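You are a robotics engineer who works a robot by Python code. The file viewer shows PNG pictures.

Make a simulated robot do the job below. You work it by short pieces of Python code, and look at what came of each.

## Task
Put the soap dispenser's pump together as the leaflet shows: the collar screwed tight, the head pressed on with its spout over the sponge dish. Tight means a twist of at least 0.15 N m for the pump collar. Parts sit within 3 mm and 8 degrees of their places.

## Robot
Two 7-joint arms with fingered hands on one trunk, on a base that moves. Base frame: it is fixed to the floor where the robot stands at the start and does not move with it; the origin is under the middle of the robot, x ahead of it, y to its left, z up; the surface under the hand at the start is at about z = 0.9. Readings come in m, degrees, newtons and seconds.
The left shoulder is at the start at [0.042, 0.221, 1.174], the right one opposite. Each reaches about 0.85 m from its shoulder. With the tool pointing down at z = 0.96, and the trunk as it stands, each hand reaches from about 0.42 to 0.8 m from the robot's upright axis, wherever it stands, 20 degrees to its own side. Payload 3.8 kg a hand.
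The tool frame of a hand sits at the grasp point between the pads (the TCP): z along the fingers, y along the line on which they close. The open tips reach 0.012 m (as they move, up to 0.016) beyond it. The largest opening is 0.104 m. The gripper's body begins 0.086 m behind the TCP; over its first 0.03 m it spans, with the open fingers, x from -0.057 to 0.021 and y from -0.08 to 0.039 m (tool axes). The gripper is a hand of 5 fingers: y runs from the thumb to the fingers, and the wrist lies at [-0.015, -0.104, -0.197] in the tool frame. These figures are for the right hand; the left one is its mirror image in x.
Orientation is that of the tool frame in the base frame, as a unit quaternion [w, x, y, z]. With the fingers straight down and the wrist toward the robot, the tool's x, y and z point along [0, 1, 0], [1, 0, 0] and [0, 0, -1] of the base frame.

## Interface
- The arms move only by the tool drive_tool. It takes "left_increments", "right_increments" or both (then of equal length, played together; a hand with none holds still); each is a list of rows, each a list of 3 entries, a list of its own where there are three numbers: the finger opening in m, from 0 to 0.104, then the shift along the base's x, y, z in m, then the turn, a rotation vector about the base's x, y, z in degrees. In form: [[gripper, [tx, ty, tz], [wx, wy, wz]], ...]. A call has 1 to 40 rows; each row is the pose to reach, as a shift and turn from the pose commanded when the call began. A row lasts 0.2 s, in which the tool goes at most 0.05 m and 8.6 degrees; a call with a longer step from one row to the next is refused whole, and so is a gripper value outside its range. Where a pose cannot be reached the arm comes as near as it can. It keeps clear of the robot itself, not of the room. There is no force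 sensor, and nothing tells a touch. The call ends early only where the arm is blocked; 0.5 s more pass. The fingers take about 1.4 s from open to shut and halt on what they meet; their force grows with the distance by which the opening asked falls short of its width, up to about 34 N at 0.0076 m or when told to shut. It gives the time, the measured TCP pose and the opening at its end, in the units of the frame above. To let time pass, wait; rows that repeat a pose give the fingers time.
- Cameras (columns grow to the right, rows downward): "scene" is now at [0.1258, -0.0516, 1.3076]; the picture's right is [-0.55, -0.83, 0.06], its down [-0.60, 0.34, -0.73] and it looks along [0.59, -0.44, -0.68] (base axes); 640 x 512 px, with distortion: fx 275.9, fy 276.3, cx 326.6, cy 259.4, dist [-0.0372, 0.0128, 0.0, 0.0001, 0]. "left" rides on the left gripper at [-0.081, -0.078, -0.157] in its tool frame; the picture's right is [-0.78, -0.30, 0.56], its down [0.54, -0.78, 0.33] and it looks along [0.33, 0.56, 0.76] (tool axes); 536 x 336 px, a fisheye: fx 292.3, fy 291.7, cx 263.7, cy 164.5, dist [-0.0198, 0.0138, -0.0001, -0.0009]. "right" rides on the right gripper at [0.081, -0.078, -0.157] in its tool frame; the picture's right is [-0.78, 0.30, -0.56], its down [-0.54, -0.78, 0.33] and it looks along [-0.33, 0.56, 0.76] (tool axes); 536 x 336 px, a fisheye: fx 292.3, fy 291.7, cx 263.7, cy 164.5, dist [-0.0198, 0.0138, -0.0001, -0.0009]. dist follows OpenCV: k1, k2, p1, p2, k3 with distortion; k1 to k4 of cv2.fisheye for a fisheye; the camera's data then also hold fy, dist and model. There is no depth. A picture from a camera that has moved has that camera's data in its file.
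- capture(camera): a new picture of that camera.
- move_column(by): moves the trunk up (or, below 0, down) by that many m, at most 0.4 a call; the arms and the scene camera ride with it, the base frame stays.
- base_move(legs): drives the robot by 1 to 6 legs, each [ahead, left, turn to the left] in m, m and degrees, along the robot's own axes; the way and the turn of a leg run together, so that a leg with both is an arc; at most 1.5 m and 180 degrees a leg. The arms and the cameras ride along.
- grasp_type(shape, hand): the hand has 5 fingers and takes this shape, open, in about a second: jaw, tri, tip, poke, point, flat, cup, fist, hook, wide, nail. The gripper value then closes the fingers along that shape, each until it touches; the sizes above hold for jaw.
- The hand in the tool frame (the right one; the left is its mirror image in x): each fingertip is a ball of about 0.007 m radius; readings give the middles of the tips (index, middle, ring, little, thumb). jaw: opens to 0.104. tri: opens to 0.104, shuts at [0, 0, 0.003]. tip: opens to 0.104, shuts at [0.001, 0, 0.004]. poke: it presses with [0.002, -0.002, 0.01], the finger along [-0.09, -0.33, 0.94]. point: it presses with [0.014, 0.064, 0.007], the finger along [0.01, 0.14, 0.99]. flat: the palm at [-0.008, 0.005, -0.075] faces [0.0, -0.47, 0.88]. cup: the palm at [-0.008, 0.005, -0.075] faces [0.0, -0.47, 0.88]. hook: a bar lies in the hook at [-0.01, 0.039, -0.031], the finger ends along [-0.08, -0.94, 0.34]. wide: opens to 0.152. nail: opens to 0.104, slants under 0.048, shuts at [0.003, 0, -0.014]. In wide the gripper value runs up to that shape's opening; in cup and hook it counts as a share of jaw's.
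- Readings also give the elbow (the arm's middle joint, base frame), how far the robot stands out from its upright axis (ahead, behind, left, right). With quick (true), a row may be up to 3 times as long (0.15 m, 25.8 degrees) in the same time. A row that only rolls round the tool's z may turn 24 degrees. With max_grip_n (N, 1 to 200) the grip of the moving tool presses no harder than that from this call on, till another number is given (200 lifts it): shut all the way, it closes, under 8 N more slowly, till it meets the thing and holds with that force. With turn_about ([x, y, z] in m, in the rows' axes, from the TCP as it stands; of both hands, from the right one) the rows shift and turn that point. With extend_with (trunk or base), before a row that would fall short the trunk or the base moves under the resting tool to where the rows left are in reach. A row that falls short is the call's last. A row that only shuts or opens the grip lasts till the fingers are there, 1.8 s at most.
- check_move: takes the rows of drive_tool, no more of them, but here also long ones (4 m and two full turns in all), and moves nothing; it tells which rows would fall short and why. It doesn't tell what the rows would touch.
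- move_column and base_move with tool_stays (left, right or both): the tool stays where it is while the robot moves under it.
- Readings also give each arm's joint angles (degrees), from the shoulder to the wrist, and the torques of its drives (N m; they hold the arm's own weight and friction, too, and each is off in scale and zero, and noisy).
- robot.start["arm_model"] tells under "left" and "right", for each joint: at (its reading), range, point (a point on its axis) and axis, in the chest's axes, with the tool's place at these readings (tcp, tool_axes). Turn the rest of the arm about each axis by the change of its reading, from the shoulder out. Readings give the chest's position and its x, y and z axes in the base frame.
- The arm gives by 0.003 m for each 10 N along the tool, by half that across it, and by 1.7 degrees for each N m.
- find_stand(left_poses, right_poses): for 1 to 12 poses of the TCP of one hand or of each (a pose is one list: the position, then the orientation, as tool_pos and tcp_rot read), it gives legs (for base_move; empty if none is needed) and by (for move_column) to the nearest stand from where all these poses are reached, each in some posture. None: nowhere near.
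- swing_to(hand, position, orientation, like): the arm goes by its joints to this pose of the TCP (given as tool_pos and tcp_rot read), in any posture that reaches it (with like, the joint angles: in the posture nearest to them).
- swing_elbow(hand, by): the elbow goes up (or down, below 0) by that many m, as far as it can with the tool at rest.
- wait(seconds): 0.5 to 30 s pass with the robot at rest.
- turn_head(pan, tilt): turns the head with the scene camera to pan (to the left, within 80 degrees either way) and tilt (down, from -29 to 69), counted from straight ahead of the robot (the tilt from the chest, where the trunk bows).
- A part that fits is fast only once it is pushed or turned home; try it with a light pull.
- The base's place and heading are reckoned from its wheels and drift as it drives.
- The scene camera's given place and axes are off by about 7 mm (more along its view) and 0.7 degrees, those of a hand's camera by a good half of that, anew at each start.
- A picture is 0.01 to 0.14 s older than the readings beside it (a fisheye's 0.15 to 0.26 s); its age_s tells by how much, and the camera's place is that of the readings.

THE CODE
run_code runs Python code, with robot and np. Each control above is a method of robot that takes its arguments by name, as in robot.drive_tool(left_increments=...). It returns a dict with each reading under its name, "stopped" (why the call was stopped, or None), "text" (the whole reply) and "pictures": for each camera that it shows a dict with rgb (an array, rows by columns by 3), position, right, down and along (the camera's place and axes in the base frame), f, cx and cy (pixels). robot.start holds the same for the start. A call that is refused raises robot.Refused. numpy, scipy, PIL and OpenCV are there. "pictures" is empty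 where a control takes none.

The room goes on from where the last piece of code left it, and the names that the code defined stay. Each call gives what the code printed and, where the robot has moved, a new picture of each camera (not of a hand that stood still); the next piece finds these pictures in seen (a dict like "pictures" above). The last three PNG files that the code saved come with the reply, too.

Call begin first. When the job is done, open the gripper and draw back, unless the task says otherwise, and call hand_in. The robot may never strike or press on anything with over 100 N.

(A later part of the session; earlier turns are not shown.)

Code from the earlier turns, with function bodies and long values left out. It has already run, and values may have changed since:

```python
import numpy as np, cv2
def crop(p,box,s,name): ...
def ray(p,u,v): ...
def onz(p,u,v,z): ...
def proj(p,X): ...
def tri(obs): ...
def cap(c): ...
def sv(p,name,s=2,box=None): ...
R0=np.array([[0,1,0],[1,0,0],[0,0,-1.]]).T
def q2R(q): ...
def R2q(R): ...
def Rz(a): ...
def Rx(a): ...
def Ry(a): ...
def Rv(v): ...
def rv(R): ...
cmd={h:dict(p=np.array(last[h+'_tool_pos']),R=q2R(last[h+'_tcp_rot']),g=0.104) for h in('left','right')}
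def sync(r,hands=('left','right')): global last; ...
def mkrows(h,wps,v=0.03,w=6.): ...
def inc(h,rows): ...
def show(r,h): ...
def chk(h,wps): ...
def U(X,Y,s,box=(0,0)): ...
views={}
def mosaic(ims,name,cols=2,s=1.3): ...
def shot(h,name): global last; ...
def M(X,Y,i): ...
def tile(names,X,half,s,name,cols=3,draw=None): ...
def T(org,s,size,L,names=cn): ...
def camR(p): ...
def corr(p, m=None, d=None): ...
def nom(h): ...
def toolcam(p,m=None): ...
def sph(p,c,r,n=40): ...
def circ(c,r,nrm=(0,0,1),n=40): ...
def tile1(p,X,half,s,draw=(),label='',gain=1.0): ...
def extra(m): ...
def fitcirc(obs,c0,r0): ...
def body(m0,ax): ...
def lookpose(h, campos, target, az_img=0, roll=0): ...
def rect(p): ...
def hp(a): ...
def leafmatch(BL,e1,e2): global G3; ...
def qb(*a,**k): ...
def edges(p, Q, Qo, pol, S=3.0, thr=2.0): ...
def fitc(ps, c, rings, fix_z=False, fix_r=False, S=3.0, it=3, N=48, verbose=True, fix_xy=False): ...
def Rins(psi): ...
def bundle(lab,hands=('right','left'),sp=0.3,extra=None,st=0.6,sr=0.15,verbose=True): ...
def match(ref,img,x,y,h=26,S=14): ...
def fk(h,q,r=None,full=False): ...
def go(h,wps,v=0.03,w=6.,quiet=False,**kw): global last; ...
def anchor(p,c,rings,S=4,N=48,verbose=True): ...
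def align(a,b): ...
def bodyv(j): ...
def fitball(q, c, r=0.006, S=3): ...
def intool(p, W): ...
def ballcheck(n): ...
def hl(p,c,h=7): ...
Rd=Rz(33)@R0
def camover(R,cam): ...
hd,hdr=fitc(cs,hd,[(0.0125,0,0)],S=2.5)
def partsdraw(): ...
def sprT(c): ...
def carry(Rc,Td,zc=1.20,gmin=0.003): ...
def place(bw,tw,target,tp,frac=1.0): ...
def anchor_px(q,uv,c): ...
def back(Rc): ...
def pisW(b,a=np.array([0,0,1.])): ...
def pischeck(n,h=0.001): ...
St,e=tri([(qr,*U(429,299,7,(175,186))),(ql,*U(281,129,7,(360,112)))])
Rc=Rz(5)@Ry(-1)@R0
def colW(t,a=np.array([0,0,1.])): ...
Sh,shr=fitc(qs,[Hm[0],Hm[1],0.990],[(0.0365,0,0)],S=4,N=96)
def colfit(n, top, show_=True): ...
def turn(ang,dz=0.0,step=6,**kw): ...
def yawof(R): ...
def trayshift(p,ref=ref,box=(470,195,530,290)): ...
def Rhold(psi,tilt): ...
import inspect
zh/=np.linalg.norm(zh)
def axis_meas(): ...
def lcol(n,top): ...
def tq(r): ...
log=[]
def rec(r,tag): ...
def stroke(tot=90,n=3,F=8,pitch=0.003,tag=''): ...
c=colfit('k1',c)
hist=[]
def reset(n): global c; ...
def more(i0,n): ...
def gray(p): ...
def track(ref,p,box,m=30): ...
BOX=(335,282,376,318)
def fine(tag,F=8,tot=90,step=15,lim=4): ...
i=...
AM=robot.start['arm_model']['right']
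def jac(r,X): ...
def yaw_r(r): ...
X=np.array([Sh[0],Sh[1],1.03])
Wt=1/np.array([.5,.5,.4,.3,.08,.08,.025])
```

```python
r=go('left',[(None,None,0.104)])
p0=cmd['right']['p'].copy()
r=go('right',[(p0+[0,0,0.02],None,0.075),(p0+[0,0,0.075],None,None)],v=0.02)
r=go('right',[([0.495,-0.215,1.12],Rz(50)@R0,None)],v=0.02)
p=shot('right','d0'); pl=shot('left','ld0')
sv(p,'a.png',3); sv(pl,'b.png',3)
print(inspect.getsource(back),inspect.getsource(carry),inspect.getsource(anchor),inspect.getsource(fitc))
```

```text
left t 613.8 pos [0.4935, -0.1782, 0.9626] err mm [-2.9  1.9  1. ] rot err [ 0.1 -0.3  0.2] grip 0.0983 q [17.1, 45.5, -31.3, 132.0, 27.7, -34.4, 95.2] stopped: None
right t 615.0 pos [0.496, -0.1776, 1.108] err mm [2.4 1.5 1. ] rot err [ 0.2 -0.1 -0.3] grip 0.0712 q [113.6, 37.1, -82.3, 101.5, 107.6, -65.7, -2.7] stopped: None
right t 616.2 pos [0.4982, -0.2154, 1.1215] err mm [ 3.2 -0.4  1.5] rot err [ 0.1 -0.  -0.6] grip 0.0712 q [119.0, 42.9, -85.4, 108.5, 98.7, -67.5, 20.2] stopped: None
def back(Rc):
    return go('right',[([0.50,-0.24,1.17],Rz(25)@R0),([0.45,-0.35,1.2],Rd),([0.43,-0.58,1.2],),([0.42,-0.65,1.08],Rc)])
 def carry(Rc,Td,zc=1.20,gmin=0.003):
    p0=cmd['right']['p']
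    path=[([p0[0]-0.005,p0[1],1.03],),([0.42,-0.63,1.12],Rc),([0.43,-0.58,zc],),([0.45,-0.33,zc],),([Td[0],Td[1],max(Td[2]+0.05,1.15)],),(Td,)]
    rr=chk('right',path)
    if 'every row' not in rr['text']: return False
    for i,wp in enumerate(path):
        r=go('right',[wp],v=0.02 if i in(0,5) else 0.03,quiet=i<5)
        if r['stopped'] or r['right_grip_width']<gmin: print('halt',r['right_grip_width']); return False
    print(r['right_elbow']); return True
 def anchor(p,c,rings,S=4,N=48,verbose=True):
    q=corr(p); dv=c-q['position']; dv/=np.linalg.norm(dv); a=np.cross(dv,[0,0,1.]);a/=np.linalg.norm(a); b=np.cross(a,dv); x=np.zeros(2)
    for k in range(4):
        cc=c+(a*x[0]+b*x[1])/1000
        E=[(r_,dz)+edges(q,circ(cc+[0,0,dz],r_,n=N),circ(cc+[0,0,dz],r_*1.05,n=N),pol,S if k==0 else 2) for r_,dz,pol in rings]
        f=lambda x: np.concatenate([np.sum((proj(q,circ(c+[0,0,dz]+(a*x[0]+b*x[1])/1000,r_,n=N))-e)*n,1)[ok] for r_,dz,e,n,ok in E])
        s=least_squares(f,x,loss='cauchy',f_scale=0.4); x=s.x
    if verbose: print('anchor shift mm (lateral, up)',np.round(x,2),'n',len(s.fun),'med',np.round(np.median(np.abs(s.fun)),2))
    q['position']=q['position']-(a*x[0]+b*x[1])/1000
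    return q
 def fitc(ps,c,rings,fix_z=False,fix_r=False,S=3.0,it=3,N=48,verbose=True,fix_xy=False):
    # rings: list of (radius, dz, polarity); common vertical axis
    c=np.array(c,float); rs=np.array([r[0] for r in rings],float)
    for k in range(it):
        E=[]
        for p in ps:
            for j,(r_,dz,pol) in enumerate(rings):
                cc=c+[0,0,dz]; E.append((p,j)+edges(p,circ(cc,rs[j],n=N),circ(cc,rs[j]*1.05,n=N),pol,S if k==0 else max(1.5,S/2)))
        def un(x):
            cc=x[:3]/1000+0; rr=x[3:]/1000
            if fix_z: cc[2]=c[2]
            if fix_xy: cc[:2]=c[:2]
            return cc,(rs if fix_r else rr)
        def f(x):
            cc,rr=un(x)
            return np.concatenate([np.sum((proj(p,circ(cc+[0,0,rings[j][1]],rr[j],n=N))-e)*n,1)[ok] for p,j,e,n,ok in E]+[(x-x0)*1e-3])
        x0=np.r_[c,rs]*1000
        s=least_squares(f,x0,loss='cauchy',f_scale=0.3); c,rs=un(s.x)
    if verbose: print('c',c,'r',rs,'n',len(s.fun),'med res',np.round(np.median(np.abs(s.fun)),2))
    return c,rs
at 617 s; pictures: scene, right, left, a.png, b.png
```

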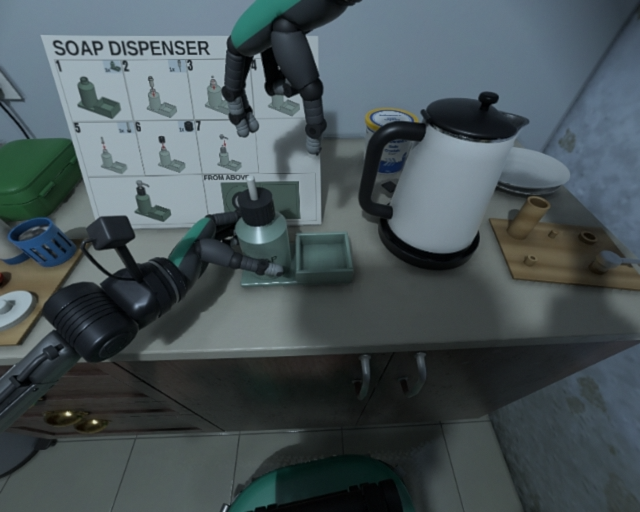

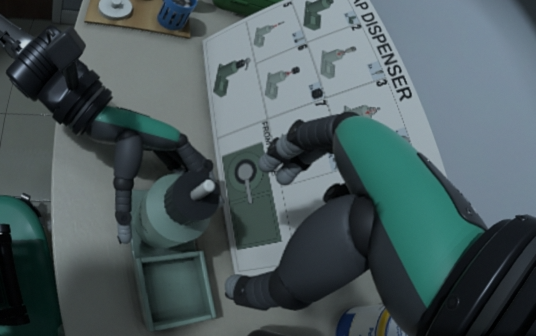

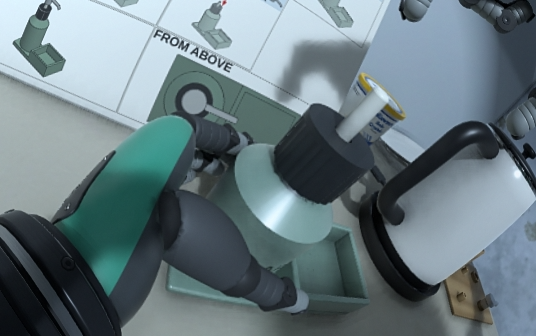

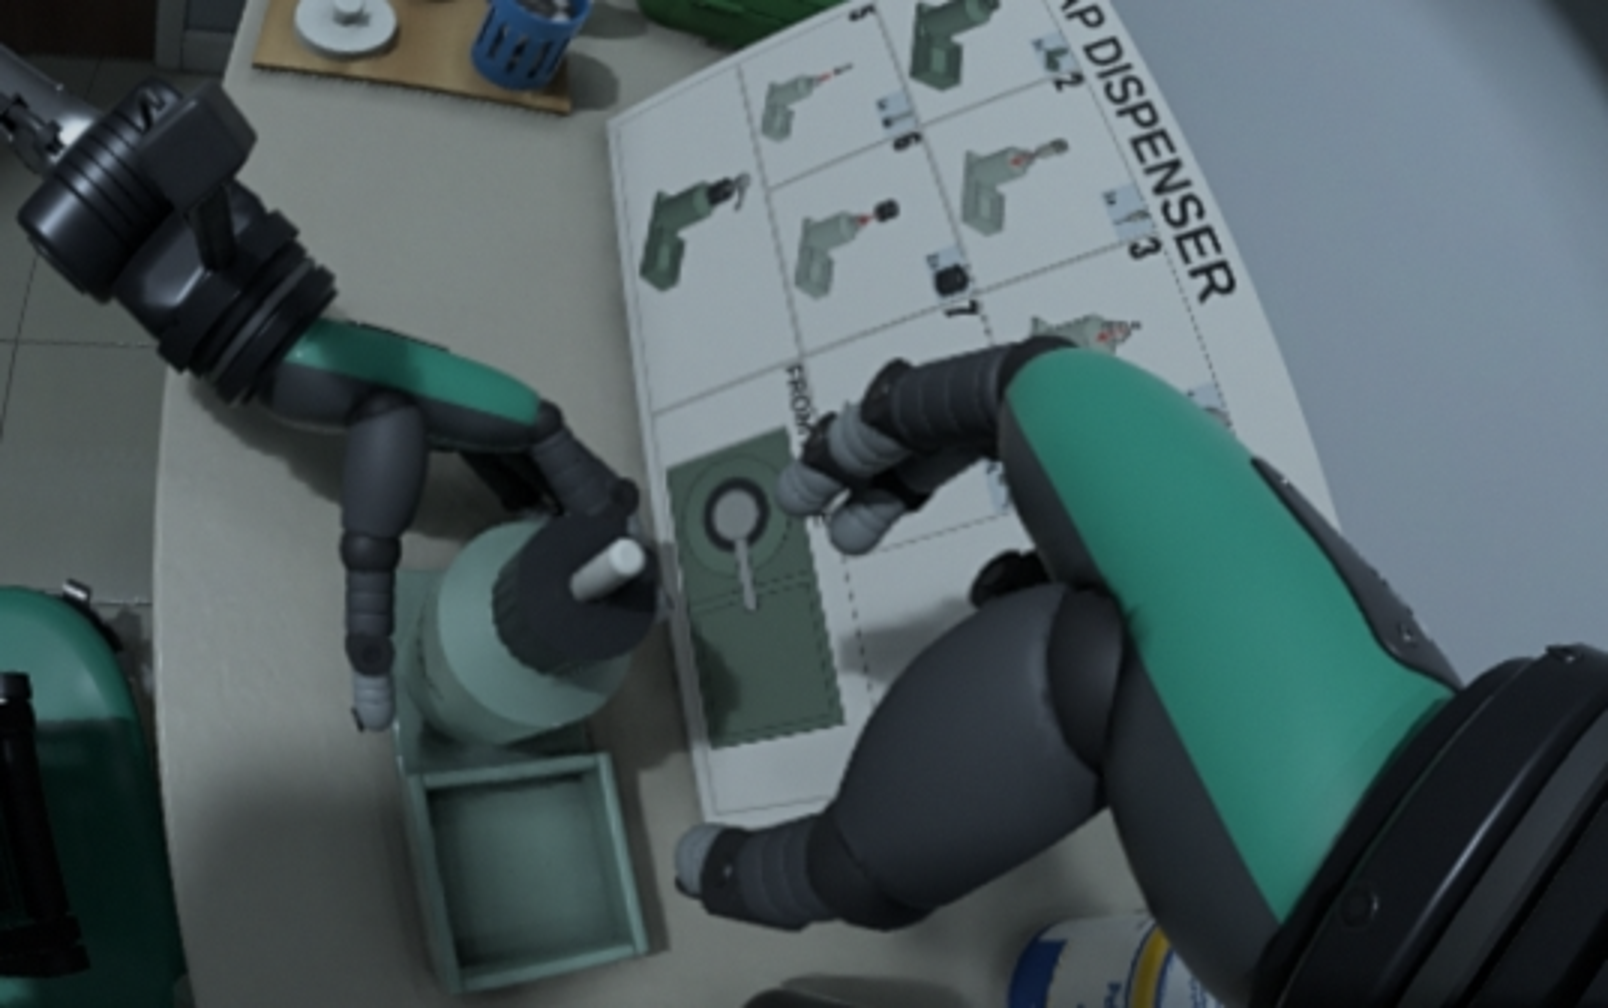

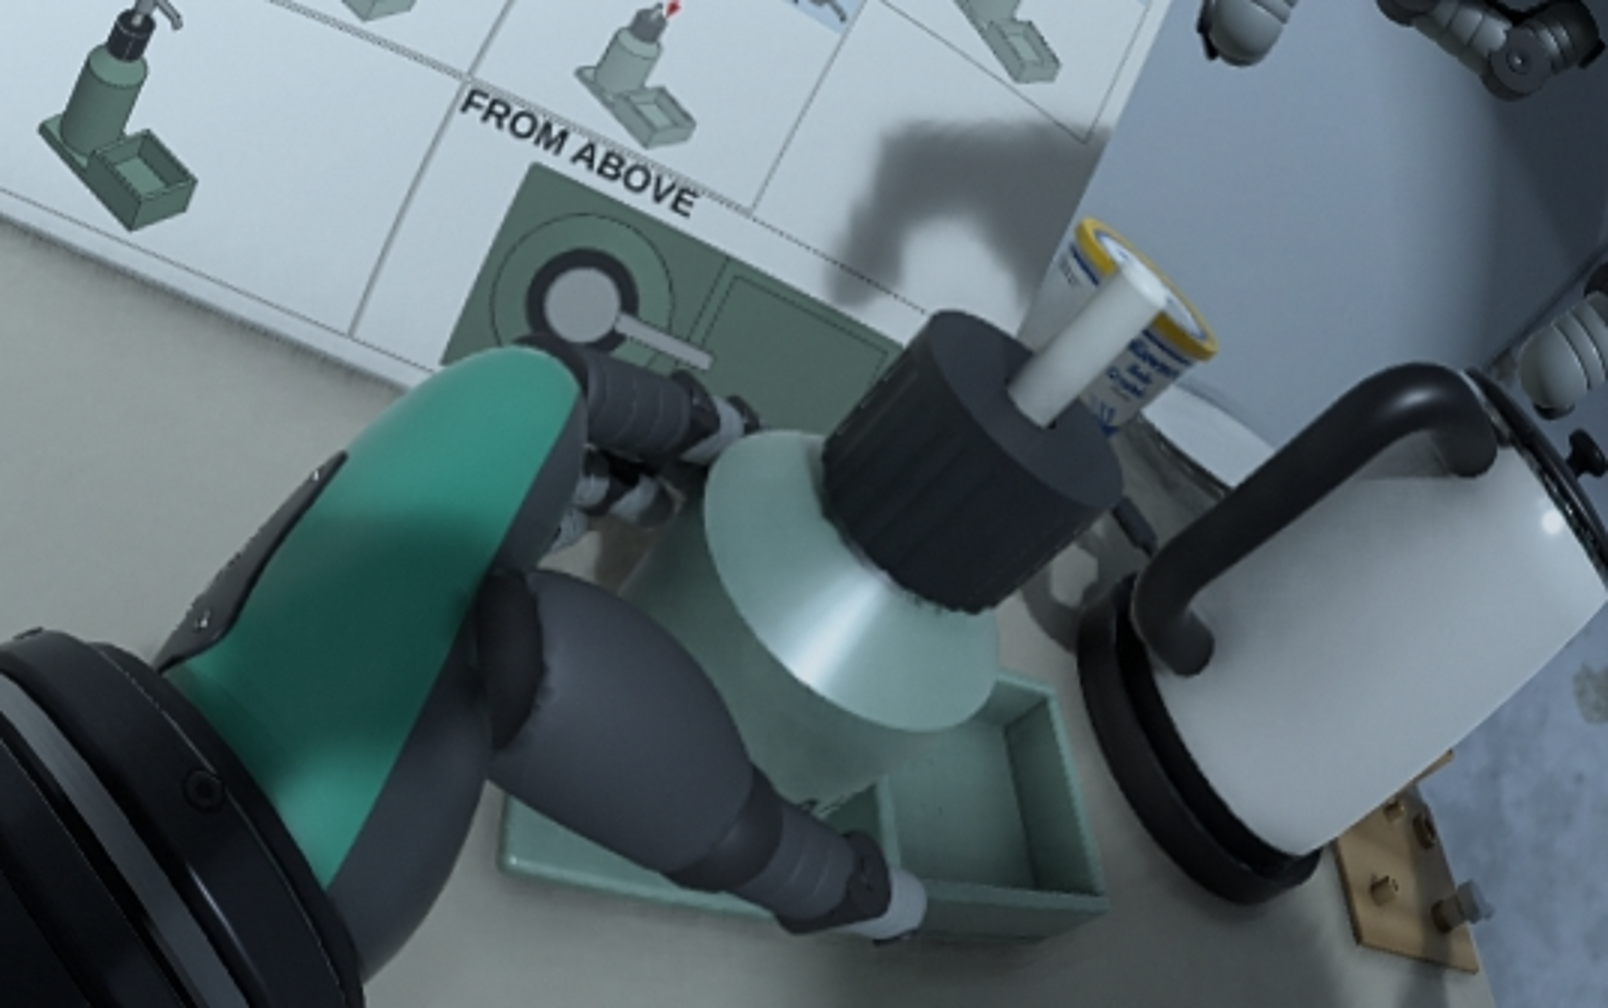

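```python
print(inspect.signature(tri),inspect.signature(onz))
qr=anchor(views['d0'],Sh,[(shr[0],0,0)],N=96); ql=anchor(views['ld0'],Sh,[(shr[0],0,0)],N=96)
f3=lambda u,v:((u+.5)/3-.5,(v+.5)/3-.5)
def tri2(obs):
    A=np.zeros((3,3));b=np.zeros(3)
    for p,uv in obs:
        d=np.ravel(ray(p,*uv)) if len(inspect.signature(ray).parameters)==3 else np.ravel(ray(p,uv)); d=d/np.linalg.norm(d); M=np.eye(3)-np.outer(d,d); A+=M; b+=M@p['position']
    X=np.linalg.solve(A,b); return X,[np.round(np.ravel(proj(p,X))-uv,1) for p,uv in obs]
print(tri2([(qr,f3(447,992)),(ql,f3(1108,900))])); print(tri2([(qr,f3(648,952)),(ql,f3(1053,685))]))
def onz2(p,uv,z):
    d=np.ravel(ray(p,*uv)) if len(inspect.signature(ray).parameters)==3 else np.ravel(ray(p,uv)); return p['position']+d*(z-p['position'][2])/d[2]
zt=0.5*(tri2([(qr,f3(447,992)),(ql,f3(1108,900))])[0][2]+tri2([(qr,f3(648,952)),(ql,f3(1053,685))])[0][2])
D=np.array([onz2(qr,f3(*u),zt) for u in [(406,773),(608,754),(648,952),(447,992)]]); print(D)
az=lambda v: np.degrees(np.arctan2(v[1],v[0]))
print('sides',az(D[3]-D[0]),az(D[2]-D[1]),az(D[1]-D[0])-90,az(D[2]-D[3])-90,'centre',az(D.mean(0)-Sh))
St2,_=fitc([qr,ql],St,[(0.0045,0,0)],fix_r=True,S=3,N=32); print(St,St2)
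mosaic([tile1(q,St2,30,10,[circ(St2,0.0045,n=24)],'',1.2) for q in (qr,ql)],'a.png',2,1)
```

```text
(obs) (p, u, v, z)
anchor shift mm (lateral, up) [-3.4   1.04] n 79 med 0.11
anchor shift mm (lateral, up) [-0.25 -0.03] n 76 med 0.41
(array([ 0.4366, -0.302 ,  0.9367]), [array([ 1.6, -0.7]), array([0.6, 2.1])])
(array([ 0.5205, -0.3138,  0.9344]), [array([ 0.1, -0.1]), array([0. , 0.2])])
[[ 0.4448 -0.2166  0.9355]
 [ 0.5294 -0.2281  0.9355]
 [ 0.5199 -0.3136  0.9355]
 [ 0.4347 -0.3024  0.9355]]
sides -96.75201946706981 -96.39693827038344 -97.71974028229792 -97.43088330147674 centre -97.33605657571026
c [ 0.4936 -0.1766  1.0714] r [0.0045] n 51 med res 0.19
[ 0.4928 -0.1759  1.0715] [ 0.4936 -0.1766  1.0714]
at 617 s; pictures: a.png
```

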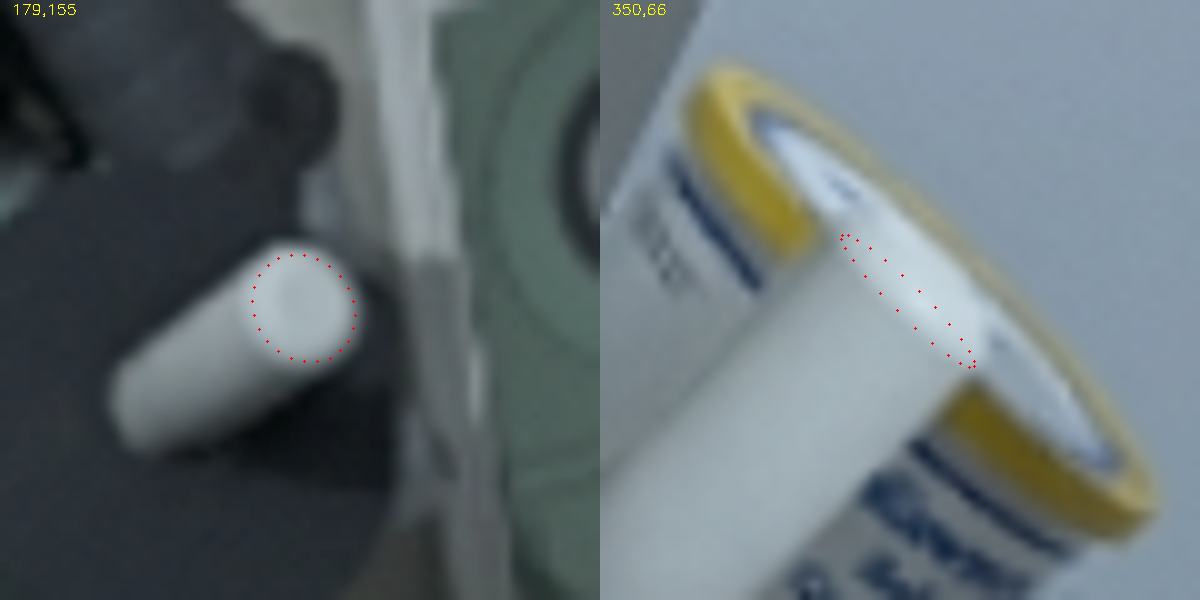

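```python
AZD=-97.2; St=np.array([0.4936,-0.1767,1.0715])
print('Rc yaw',yawof(Rc),np.round(Rc,2))
r=go('left',[(cmd['left']['p']-0.025*zh+[0,0,0.004],None,None)],v=0.012)
Rb=Rz(15)@R0
rr=chk('right',[([0.50,-0.24,1.17],Rz(25)@R0),([0.45,-0.35,1.2],Rd),([0.43,-0.58,1.2],),([0.42,-0.65,1.08],Rb),([0.395,-0.715,1.0],Rb),([0.390,-0.720,0.93],Rb)])
if 'every row' in rr['text']:
    r=back(Rb); print(r['right_elbow'],r['left_tool_pos'])
    p=shot('right','h0')
```

```text
Rc yaw 5.0 [[-0.09  1.    0.02]
 [ 1.    0.09  0.  ]
 [ 0.    0.02 -1.  ]]
left t 618.2 pos [0.4889, -0.1537, 0.9666] err mm [-3.2  1.8  1. ] rot err [ 0.1 -0.1  0.2] grip 0.0983 q [14.6, 51.3, -27.9, 133.4, 31.8, -31.0, 95.3] stopped: None
every row is in reach
right fingertips at the last pose, as now bent (base frame): [[0.431, -0.699, 0.927], [0.436, -0.715, 0.927], [0.39, -0.745, 0.986], [0.392, -0.756, 0.993], [0.347, -0.73, 0.928]]
right t 623.3 pos [0.4224, -0.6508, 1.0797] err mm [ 2.4 -0.8 -0.3] rot err [ 0.1  0.1 -0.3] grip 0.0712 q [117.7, 106.3, -82.6, 113.0, 99.9, -79.5, -6.7] stopped: None
[0.0282, -0.7031, 1.1292] [0.4889, -0.1541, 0.9668]
at 624 s; pictures: scene, right, left
```

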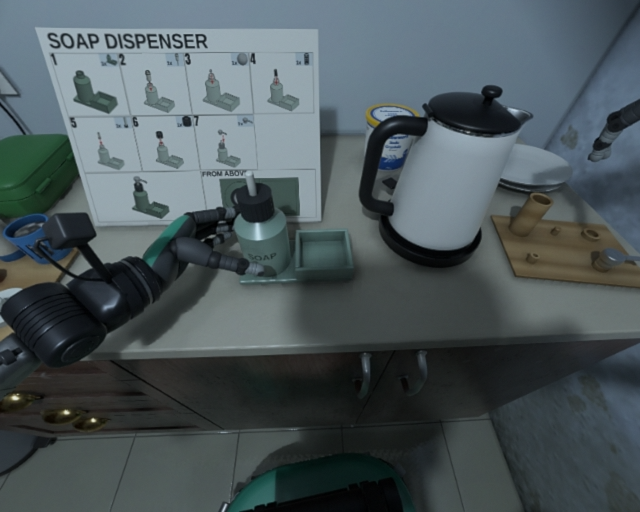

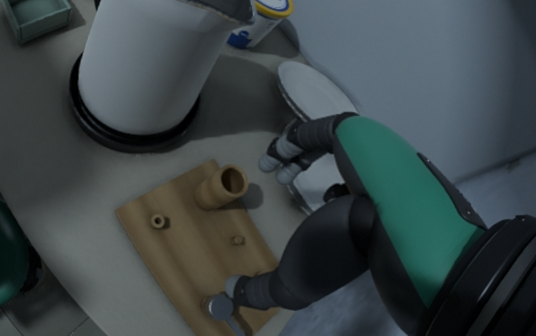

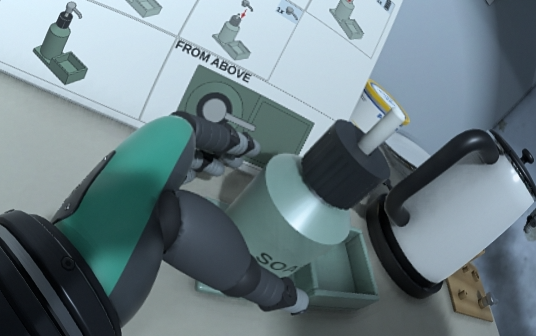

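```python
r=go('right',[([0.41,-0.725,0.99],Rb,0.07)],v=0.02); p=shot('right','h1'); print(r['right_elbow'])
r=go('right',[([0.425,-0.735,0.975],Rz(35)@R0,None)],v=0.02); p=shot('right','h2'); print(r['right_elbow'])
r=go('right',[([0.41,-0.735,0.975],Rz(-5)@R0,None)],v=0.02); p=shot('right','h3'); print(r['right_elbow'])
print(hd)
H0=np.array([hd[0],hd[1],0.938])
mosaic([tile1(corr(views[n]),H0+[0,-0.015,-0.01],70,5,[circ(H0,0.0146,n=36)],n,1.6) for n in ('h0','h1','h2','h3')],'a.png',2,1)
```

```text
right t 625.5 pos [0.4122, -0.7244, 0.9909] err mm [2.2 0.6 0.9] rot err [ 0.1  0.1 -0.1] grip 0.0691 q [112.3, 112.7, -92.2, 105.3, 102.0, -67.6, -23.9] stopped: None
[-0.0001, -0.6939, 1.1239]
right t 627.4 pos [0.4266, -0.7347, 0.9757] err mm [1.6 0.3 0.7] rot err [ 0.3 -0.  -0.2] grip 0.0691 q [112.6, 104.7, -96.2, 91.3, 114.6, -73.2, -50.7] stopped: None
[0.0397, -0.7033, 1.1306]
right t 629.6 pos [0.4109, -0.7337, 0.9747] err mm [ 0.9  1.3 -0.3] rot err [ 0.2 -0.1 -0.4] grip 0.0691 q [104.6, 116.0, -89.5, 112.0, 88.9, -59.7, 1.8] stopped: None
[-0.0214, -0.6913, 1.1338]
[ 0.3899 -0.7202  0.9392]
at 630 s; pictures: scene, right, a.png
```

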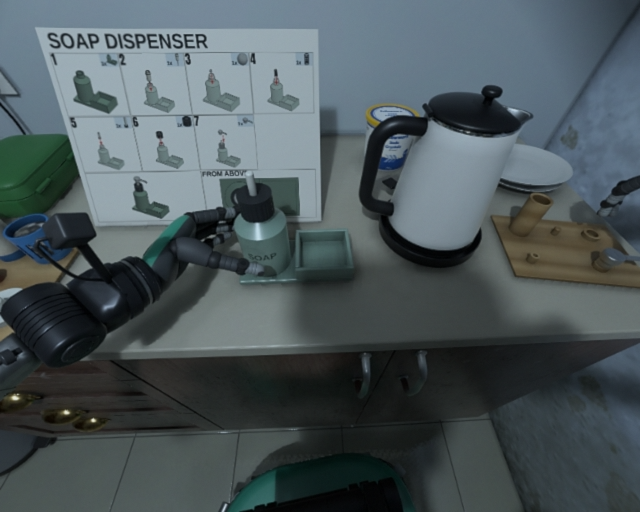

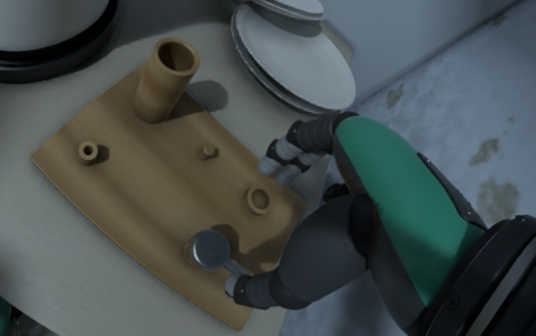

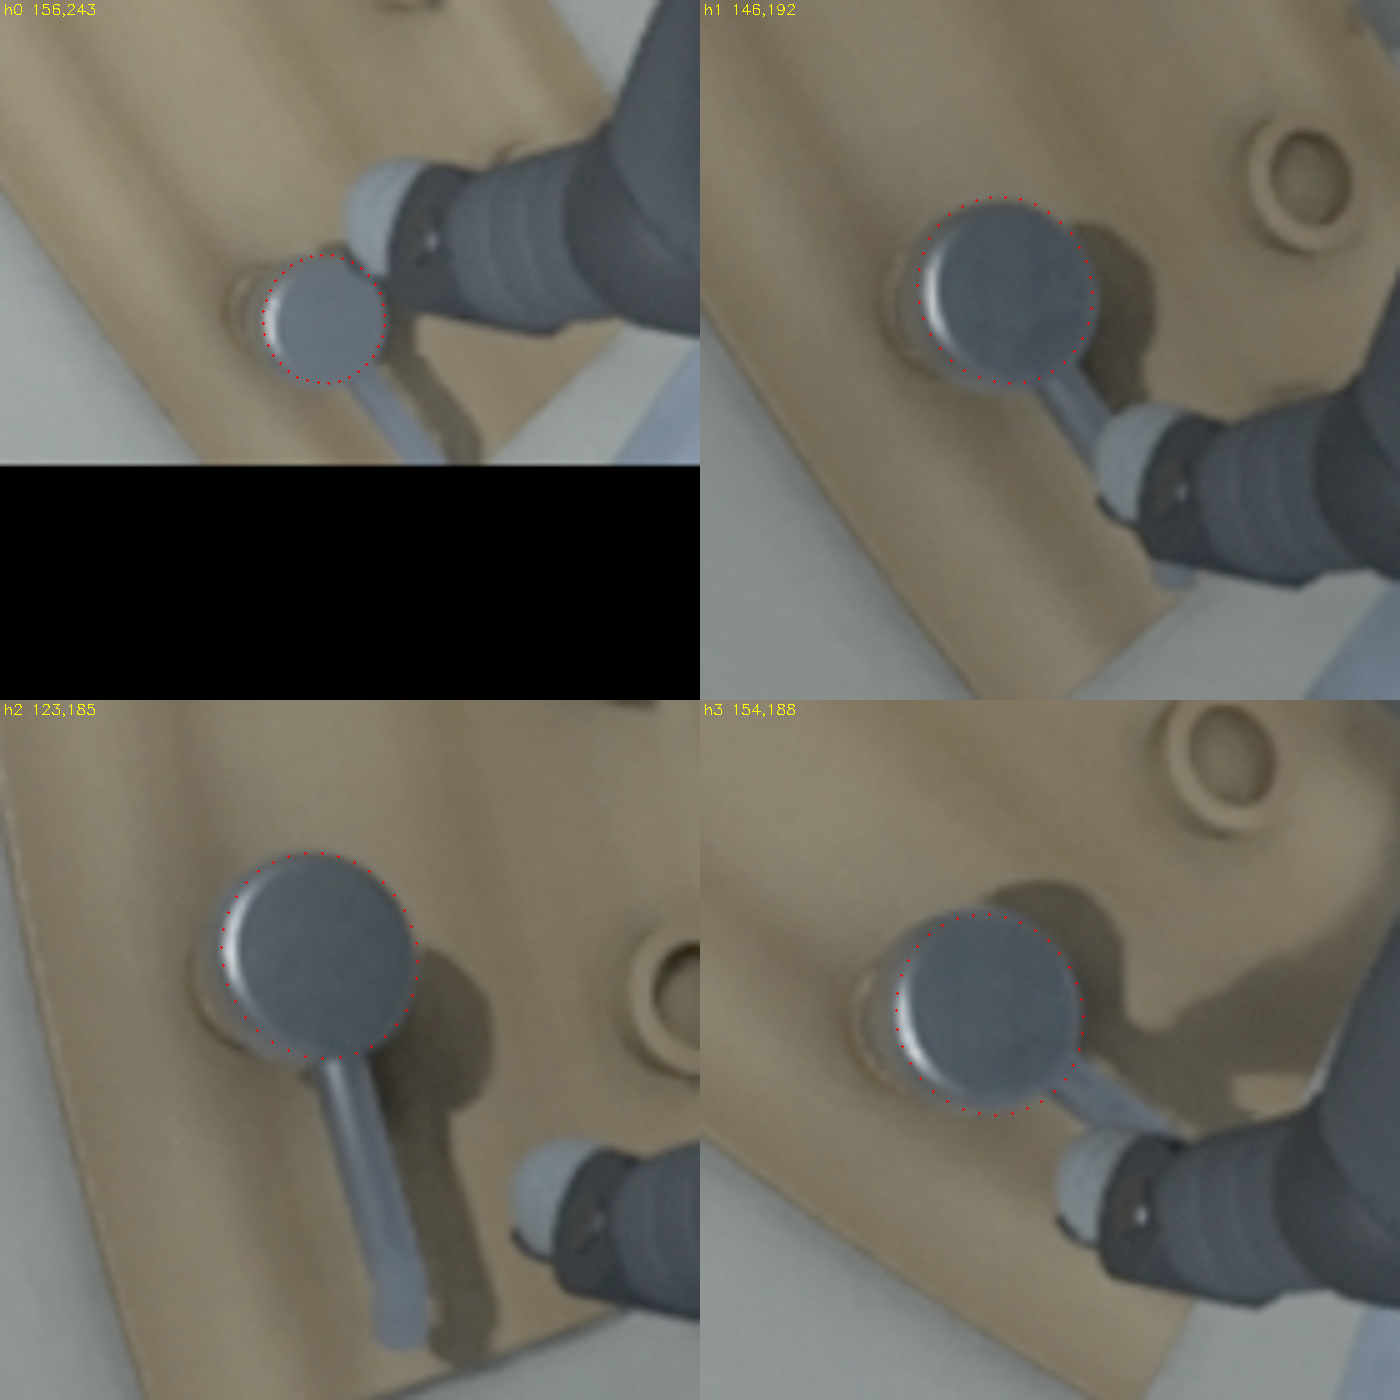

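```python
L=[]
for n,p in views.items():
    if not isinstance(p,dict) or 'position' not in p: continue
    d=H0-p['position']; el=np.degrees(np.arcsin(-d[2]/np.linalg.norm(d))); 
    if d@p['along']<=0: continue
    u,v=np.ravel(proj(p,H0)); h,w=p['rgb'].shape[:2]
    if 10<u<w-10 and 10<v<h-10 and np.linalg.norm(d)<0.45: L.append((el,n,np.linalg.norm(d),u,v))
L.sort(); print([(n,round(e),round(d,2)) for e,n,d,u,v in L[:16]])
ims=[tile1(corr(views[n]) if 'tp' in views[n] else views[n],H0+[0,-0.01,-0.01],40,6,[],n,1.6) for e,n,d,u,v in L[:9]]
mosaic(ims,'a.png',3,1)
sv(seen['left'] if 'left' in seen else views['ld0'],'b.png',10,(10,0,110,90))
s=cap('scene'); sv(s,'c.png',12,(570,225,640,295))
```

```text
[('c5', 47, np.float64(0.31)), ('c4', 56, np.float64(0.26)), ('t2', 63, np.float64(0.17)), ('t1', 63, np.float64(0.17)), ('h0', 64, np.float64(0.33)), ('t3', 64, np.float64(0.18)), ('h3', 65, np.float64(0.21)), ('h1', 66, np.float64(0.23)), ('c3', 66, np.float64(0.33)), ('t0', 68, np.float64(0.2)), ('h2', 69, np.float64(0.21)), ('c1', 72, np.float64(0.26)), ('c2', 73, np.float64(0.29)), ('f0', 76, np.float64(0.33)), ('f1', 76, np.float64(0.33)), ('f2', 76, np.float64(0.33))]
at 630 s; pictures: a.png, b.png, c.png
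```

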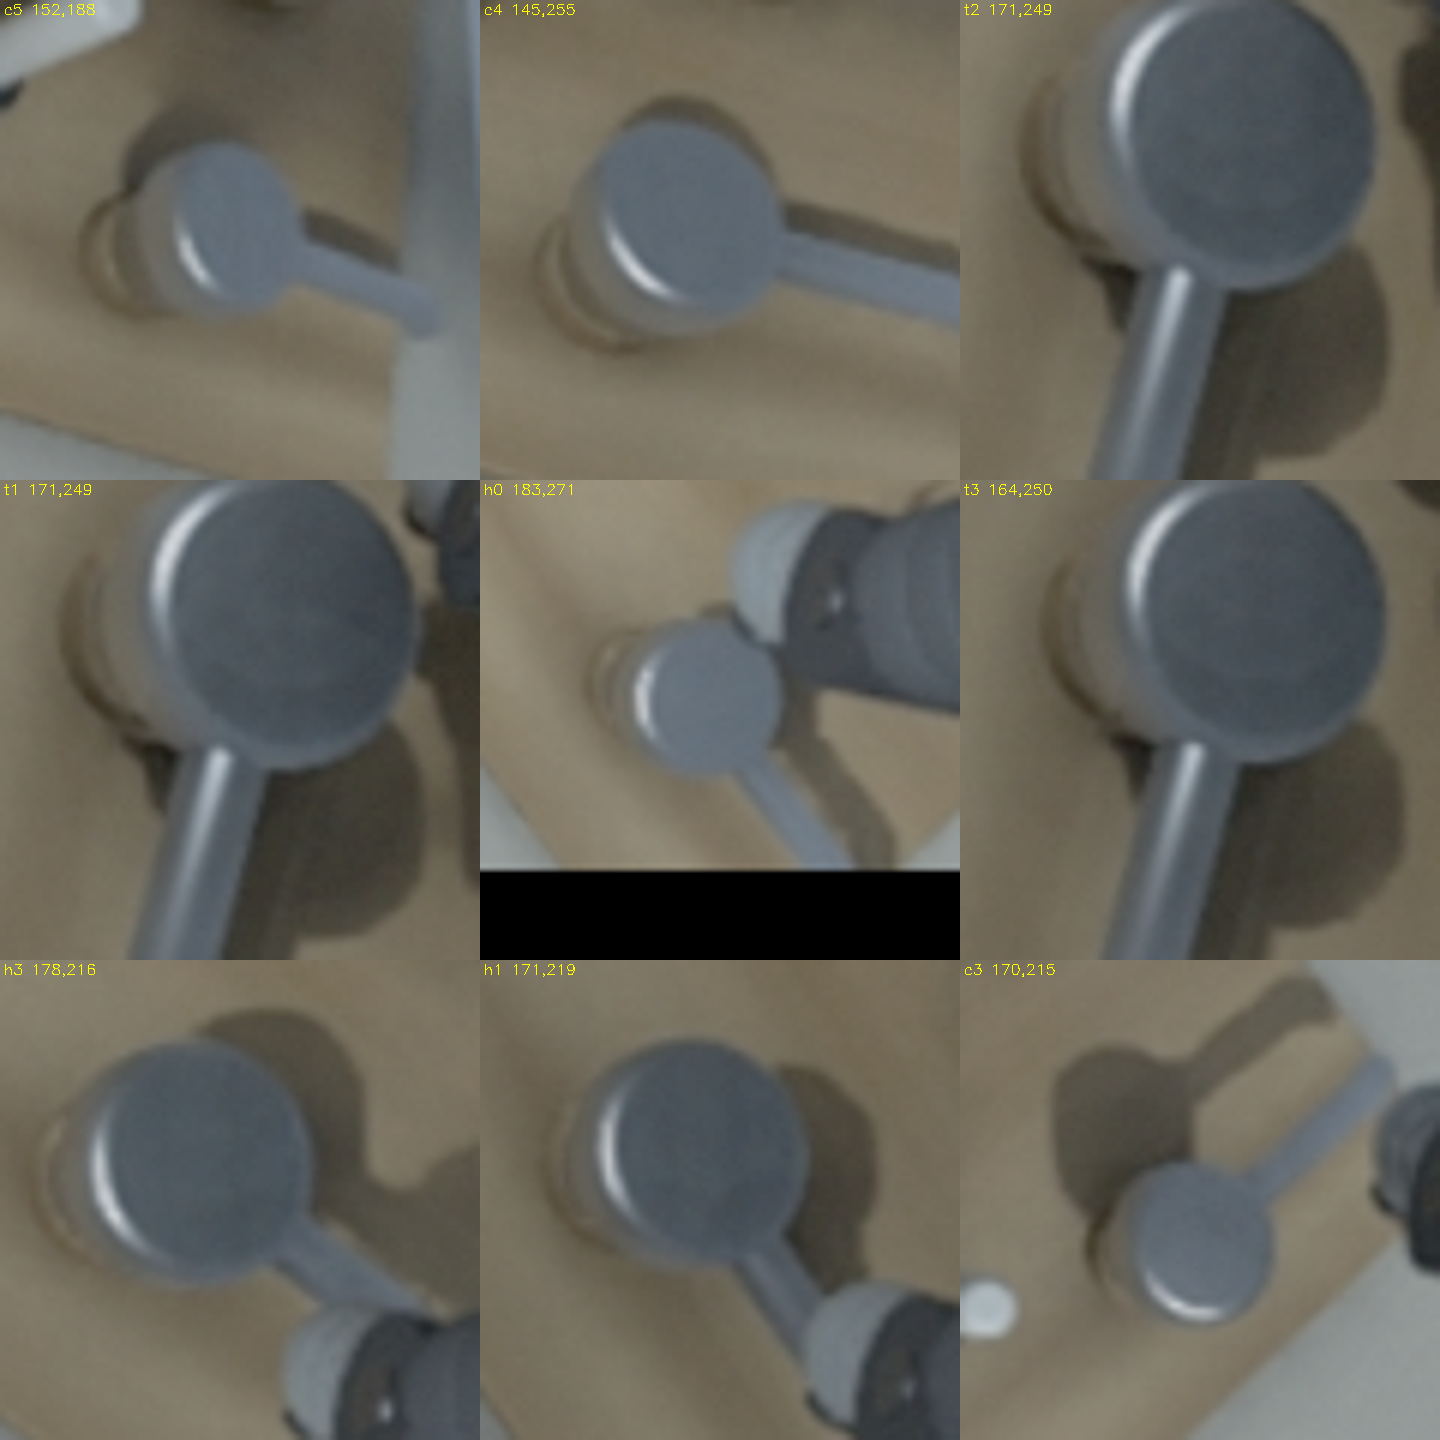

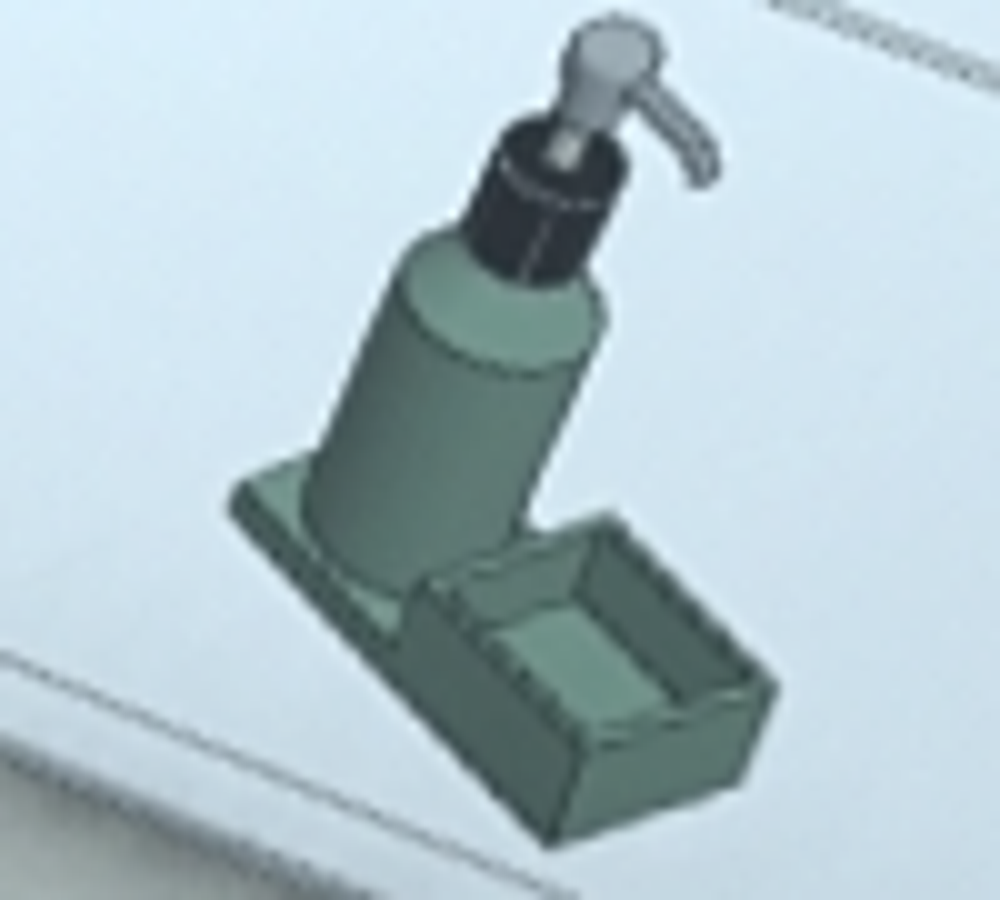

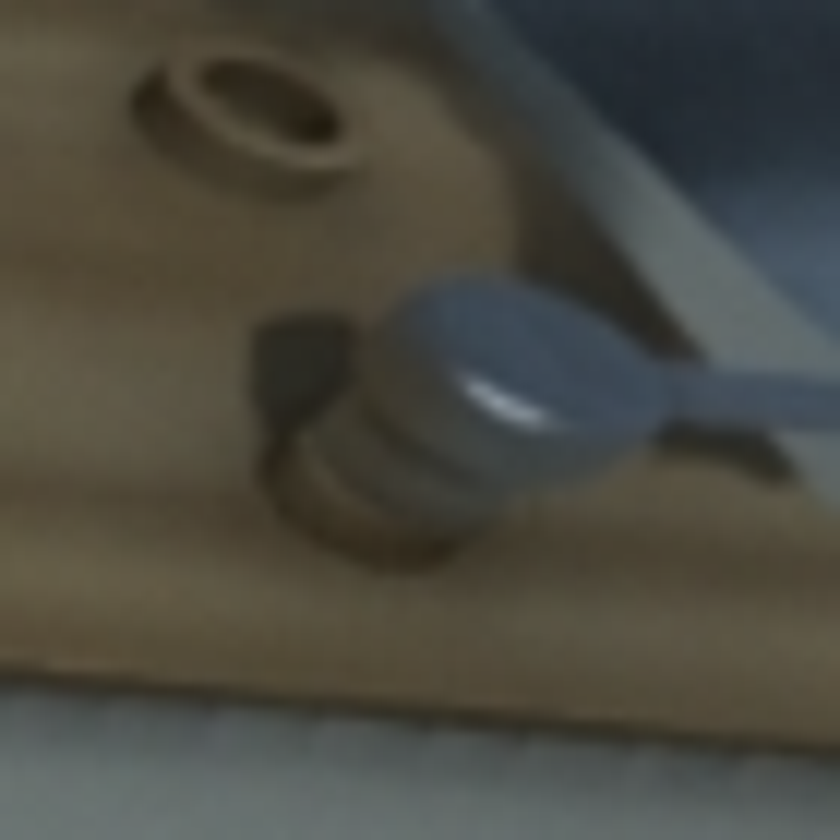

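```python
ps=[corr(views[n]) for n in ('h1','h2','h3','c5','c4','t1','h0')]
Hc,rr_=fitc(ps[:3]+ps[5:],H0+[0,0,-0.002],[(0.0146,0,0)],S=2.5,N=48)
def headW(T,azs,R=np.eye(3)):
    d=np.array([np.cos(np.radians(azs)),np.sin(np.radians(azs)),0])
    L=[circ(np.zeros(3),0.0146,n=36)+[0,0,-0.002],circ(np.zeros(3),0.0146,n=36)+[0,0,-0.012],circ(np.zeros(3),0.011,n=30)+[0,0,-0.022],np.array([d*t+[0,0,-0.006] for t in np.arange(0.015,0.056,0.002)])]
    return [T+l@R.T for l in L]
q=ps[1]; 
for uv in [(123+(342+.5)/5-.5,185+(1065-700+.5)/5-.5),(123+(398+.5)/5-.5,185+(1285-700+.5)/5-.5),(123+(400+.5)/5-.5,185+(1330-700+.5)/5-.5)]:
    for z in (0.932,0.925):
        X=onz2(q,uv,z); print(z,X,az(X-Hc),np.linalg.norm((X-Hc)[:2]))
HT=Hc+[0,0,0.002]
ims=[tile1(q,HT+[0,-0.015,-0.01],45,5,headW(HT,-101),'',1.6) for q in ps[:6]]
mosaic(ims,'a.png',3,1.1)
```

```text
c [ 0.3892 -0.7201  0.9406] r [0.0141] n 195 med res 0.43
0.932 [ 0.3865 -0.7357  0.932 ] -99.82828410123638 0.015748924275010776
0.925 [ 0.3889 -0.7365  0.925 ] -90.98827451908622 0.016363789160458955
0.932 [ 0.3763 -0.7671  0.932 ] -105.29326575717995 0.04870918780403731
0.925 [ 0.3784 -0.7691  0.925 ] -102.44396451974315 0.050107314693514336
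0.932 [ 0.3728 -0.7729  0.932 ] -107.20360397277211 0.05518793252853531
0.925 [ 0.3748 -0.775   0.925 ] -104.70069381362433 0.056722349974245086
at 630 s; pictures: a.png
```

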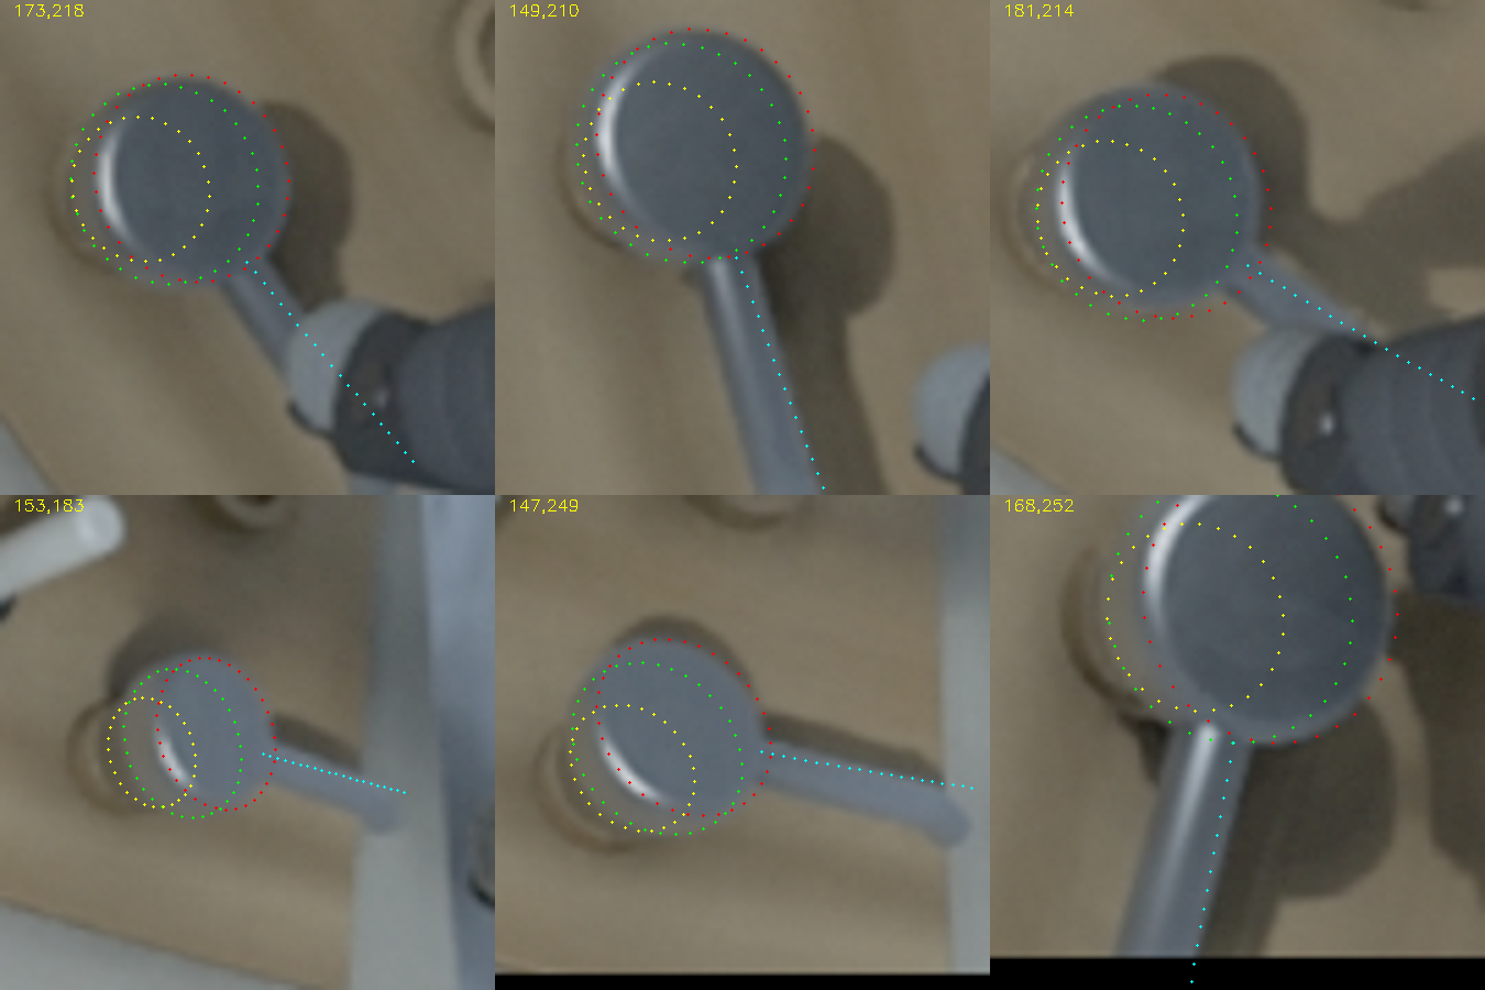

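```python
names=['h2','c1','c2','c3','c4','c5','f0','t0','h0']
def spout_fit(names,HT,az0,dz0,ts=np.arange(0.02,0.043,0.002),rad=0.0036):
    out=[]
    for n in names:
        q=corr(views[n]); 
        try: cc,_=fitc([q],HT-[0,0,0.002],[(0.0143,0,0)],fix_z=True,fix_r=True,S=3,N=48,verbose=False)
        except Exception as e: print(n,e); continue
        out.append((n,q,cc+[0,0,0.002]))
    return out
O=spout_fit(names,HT,-103,-0.009)
def spW(T,azs,dz,sl=0):
    d=np.array([np.cos(np.radians(azs)),np.sin(np.radians(azs)),0])
    return np.array([T+d*t+[0,0,dz-sl*(t-0.015)] for t in np.arange(0.015,0.05,0.003)])
for n,q,T in O: print(n,T,'cam az',round(az(q['position']-T)))
mosaic([tile1(q,T+[-0.005,-0.025,-0.008],40,6,[circ(T-[0,0,0.002],0.0143,n=30),spW(T,-103,-0.008)],n,1.6) for n,q,T in O],'a.png',3,1)
```

```text
h2 [ 0.3892 -0.7203  0.9426] cam az 173
c1 [ 0.3895 -0.7197  0.9426] cam az 132
c2 [ 0.3897 -0.7202  0.9426] cam az 52
c3 [ 0.3897 -0.7202  0.9426] cam az 42
c4 [ 0.3894 -0.719   0.9426] cam az 124
c5 [ 0.3901 -0.719   0.9426] cam az 105
f0 [ 0.3894 -0.7187  0.9426] cam az 92
t0 [ 0.3897 -0.7202  0.9426] cam az -170
h0 [ 0.389  -0.7199  0.9426] cam az 115
at 630 s; pictures: a.png
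```

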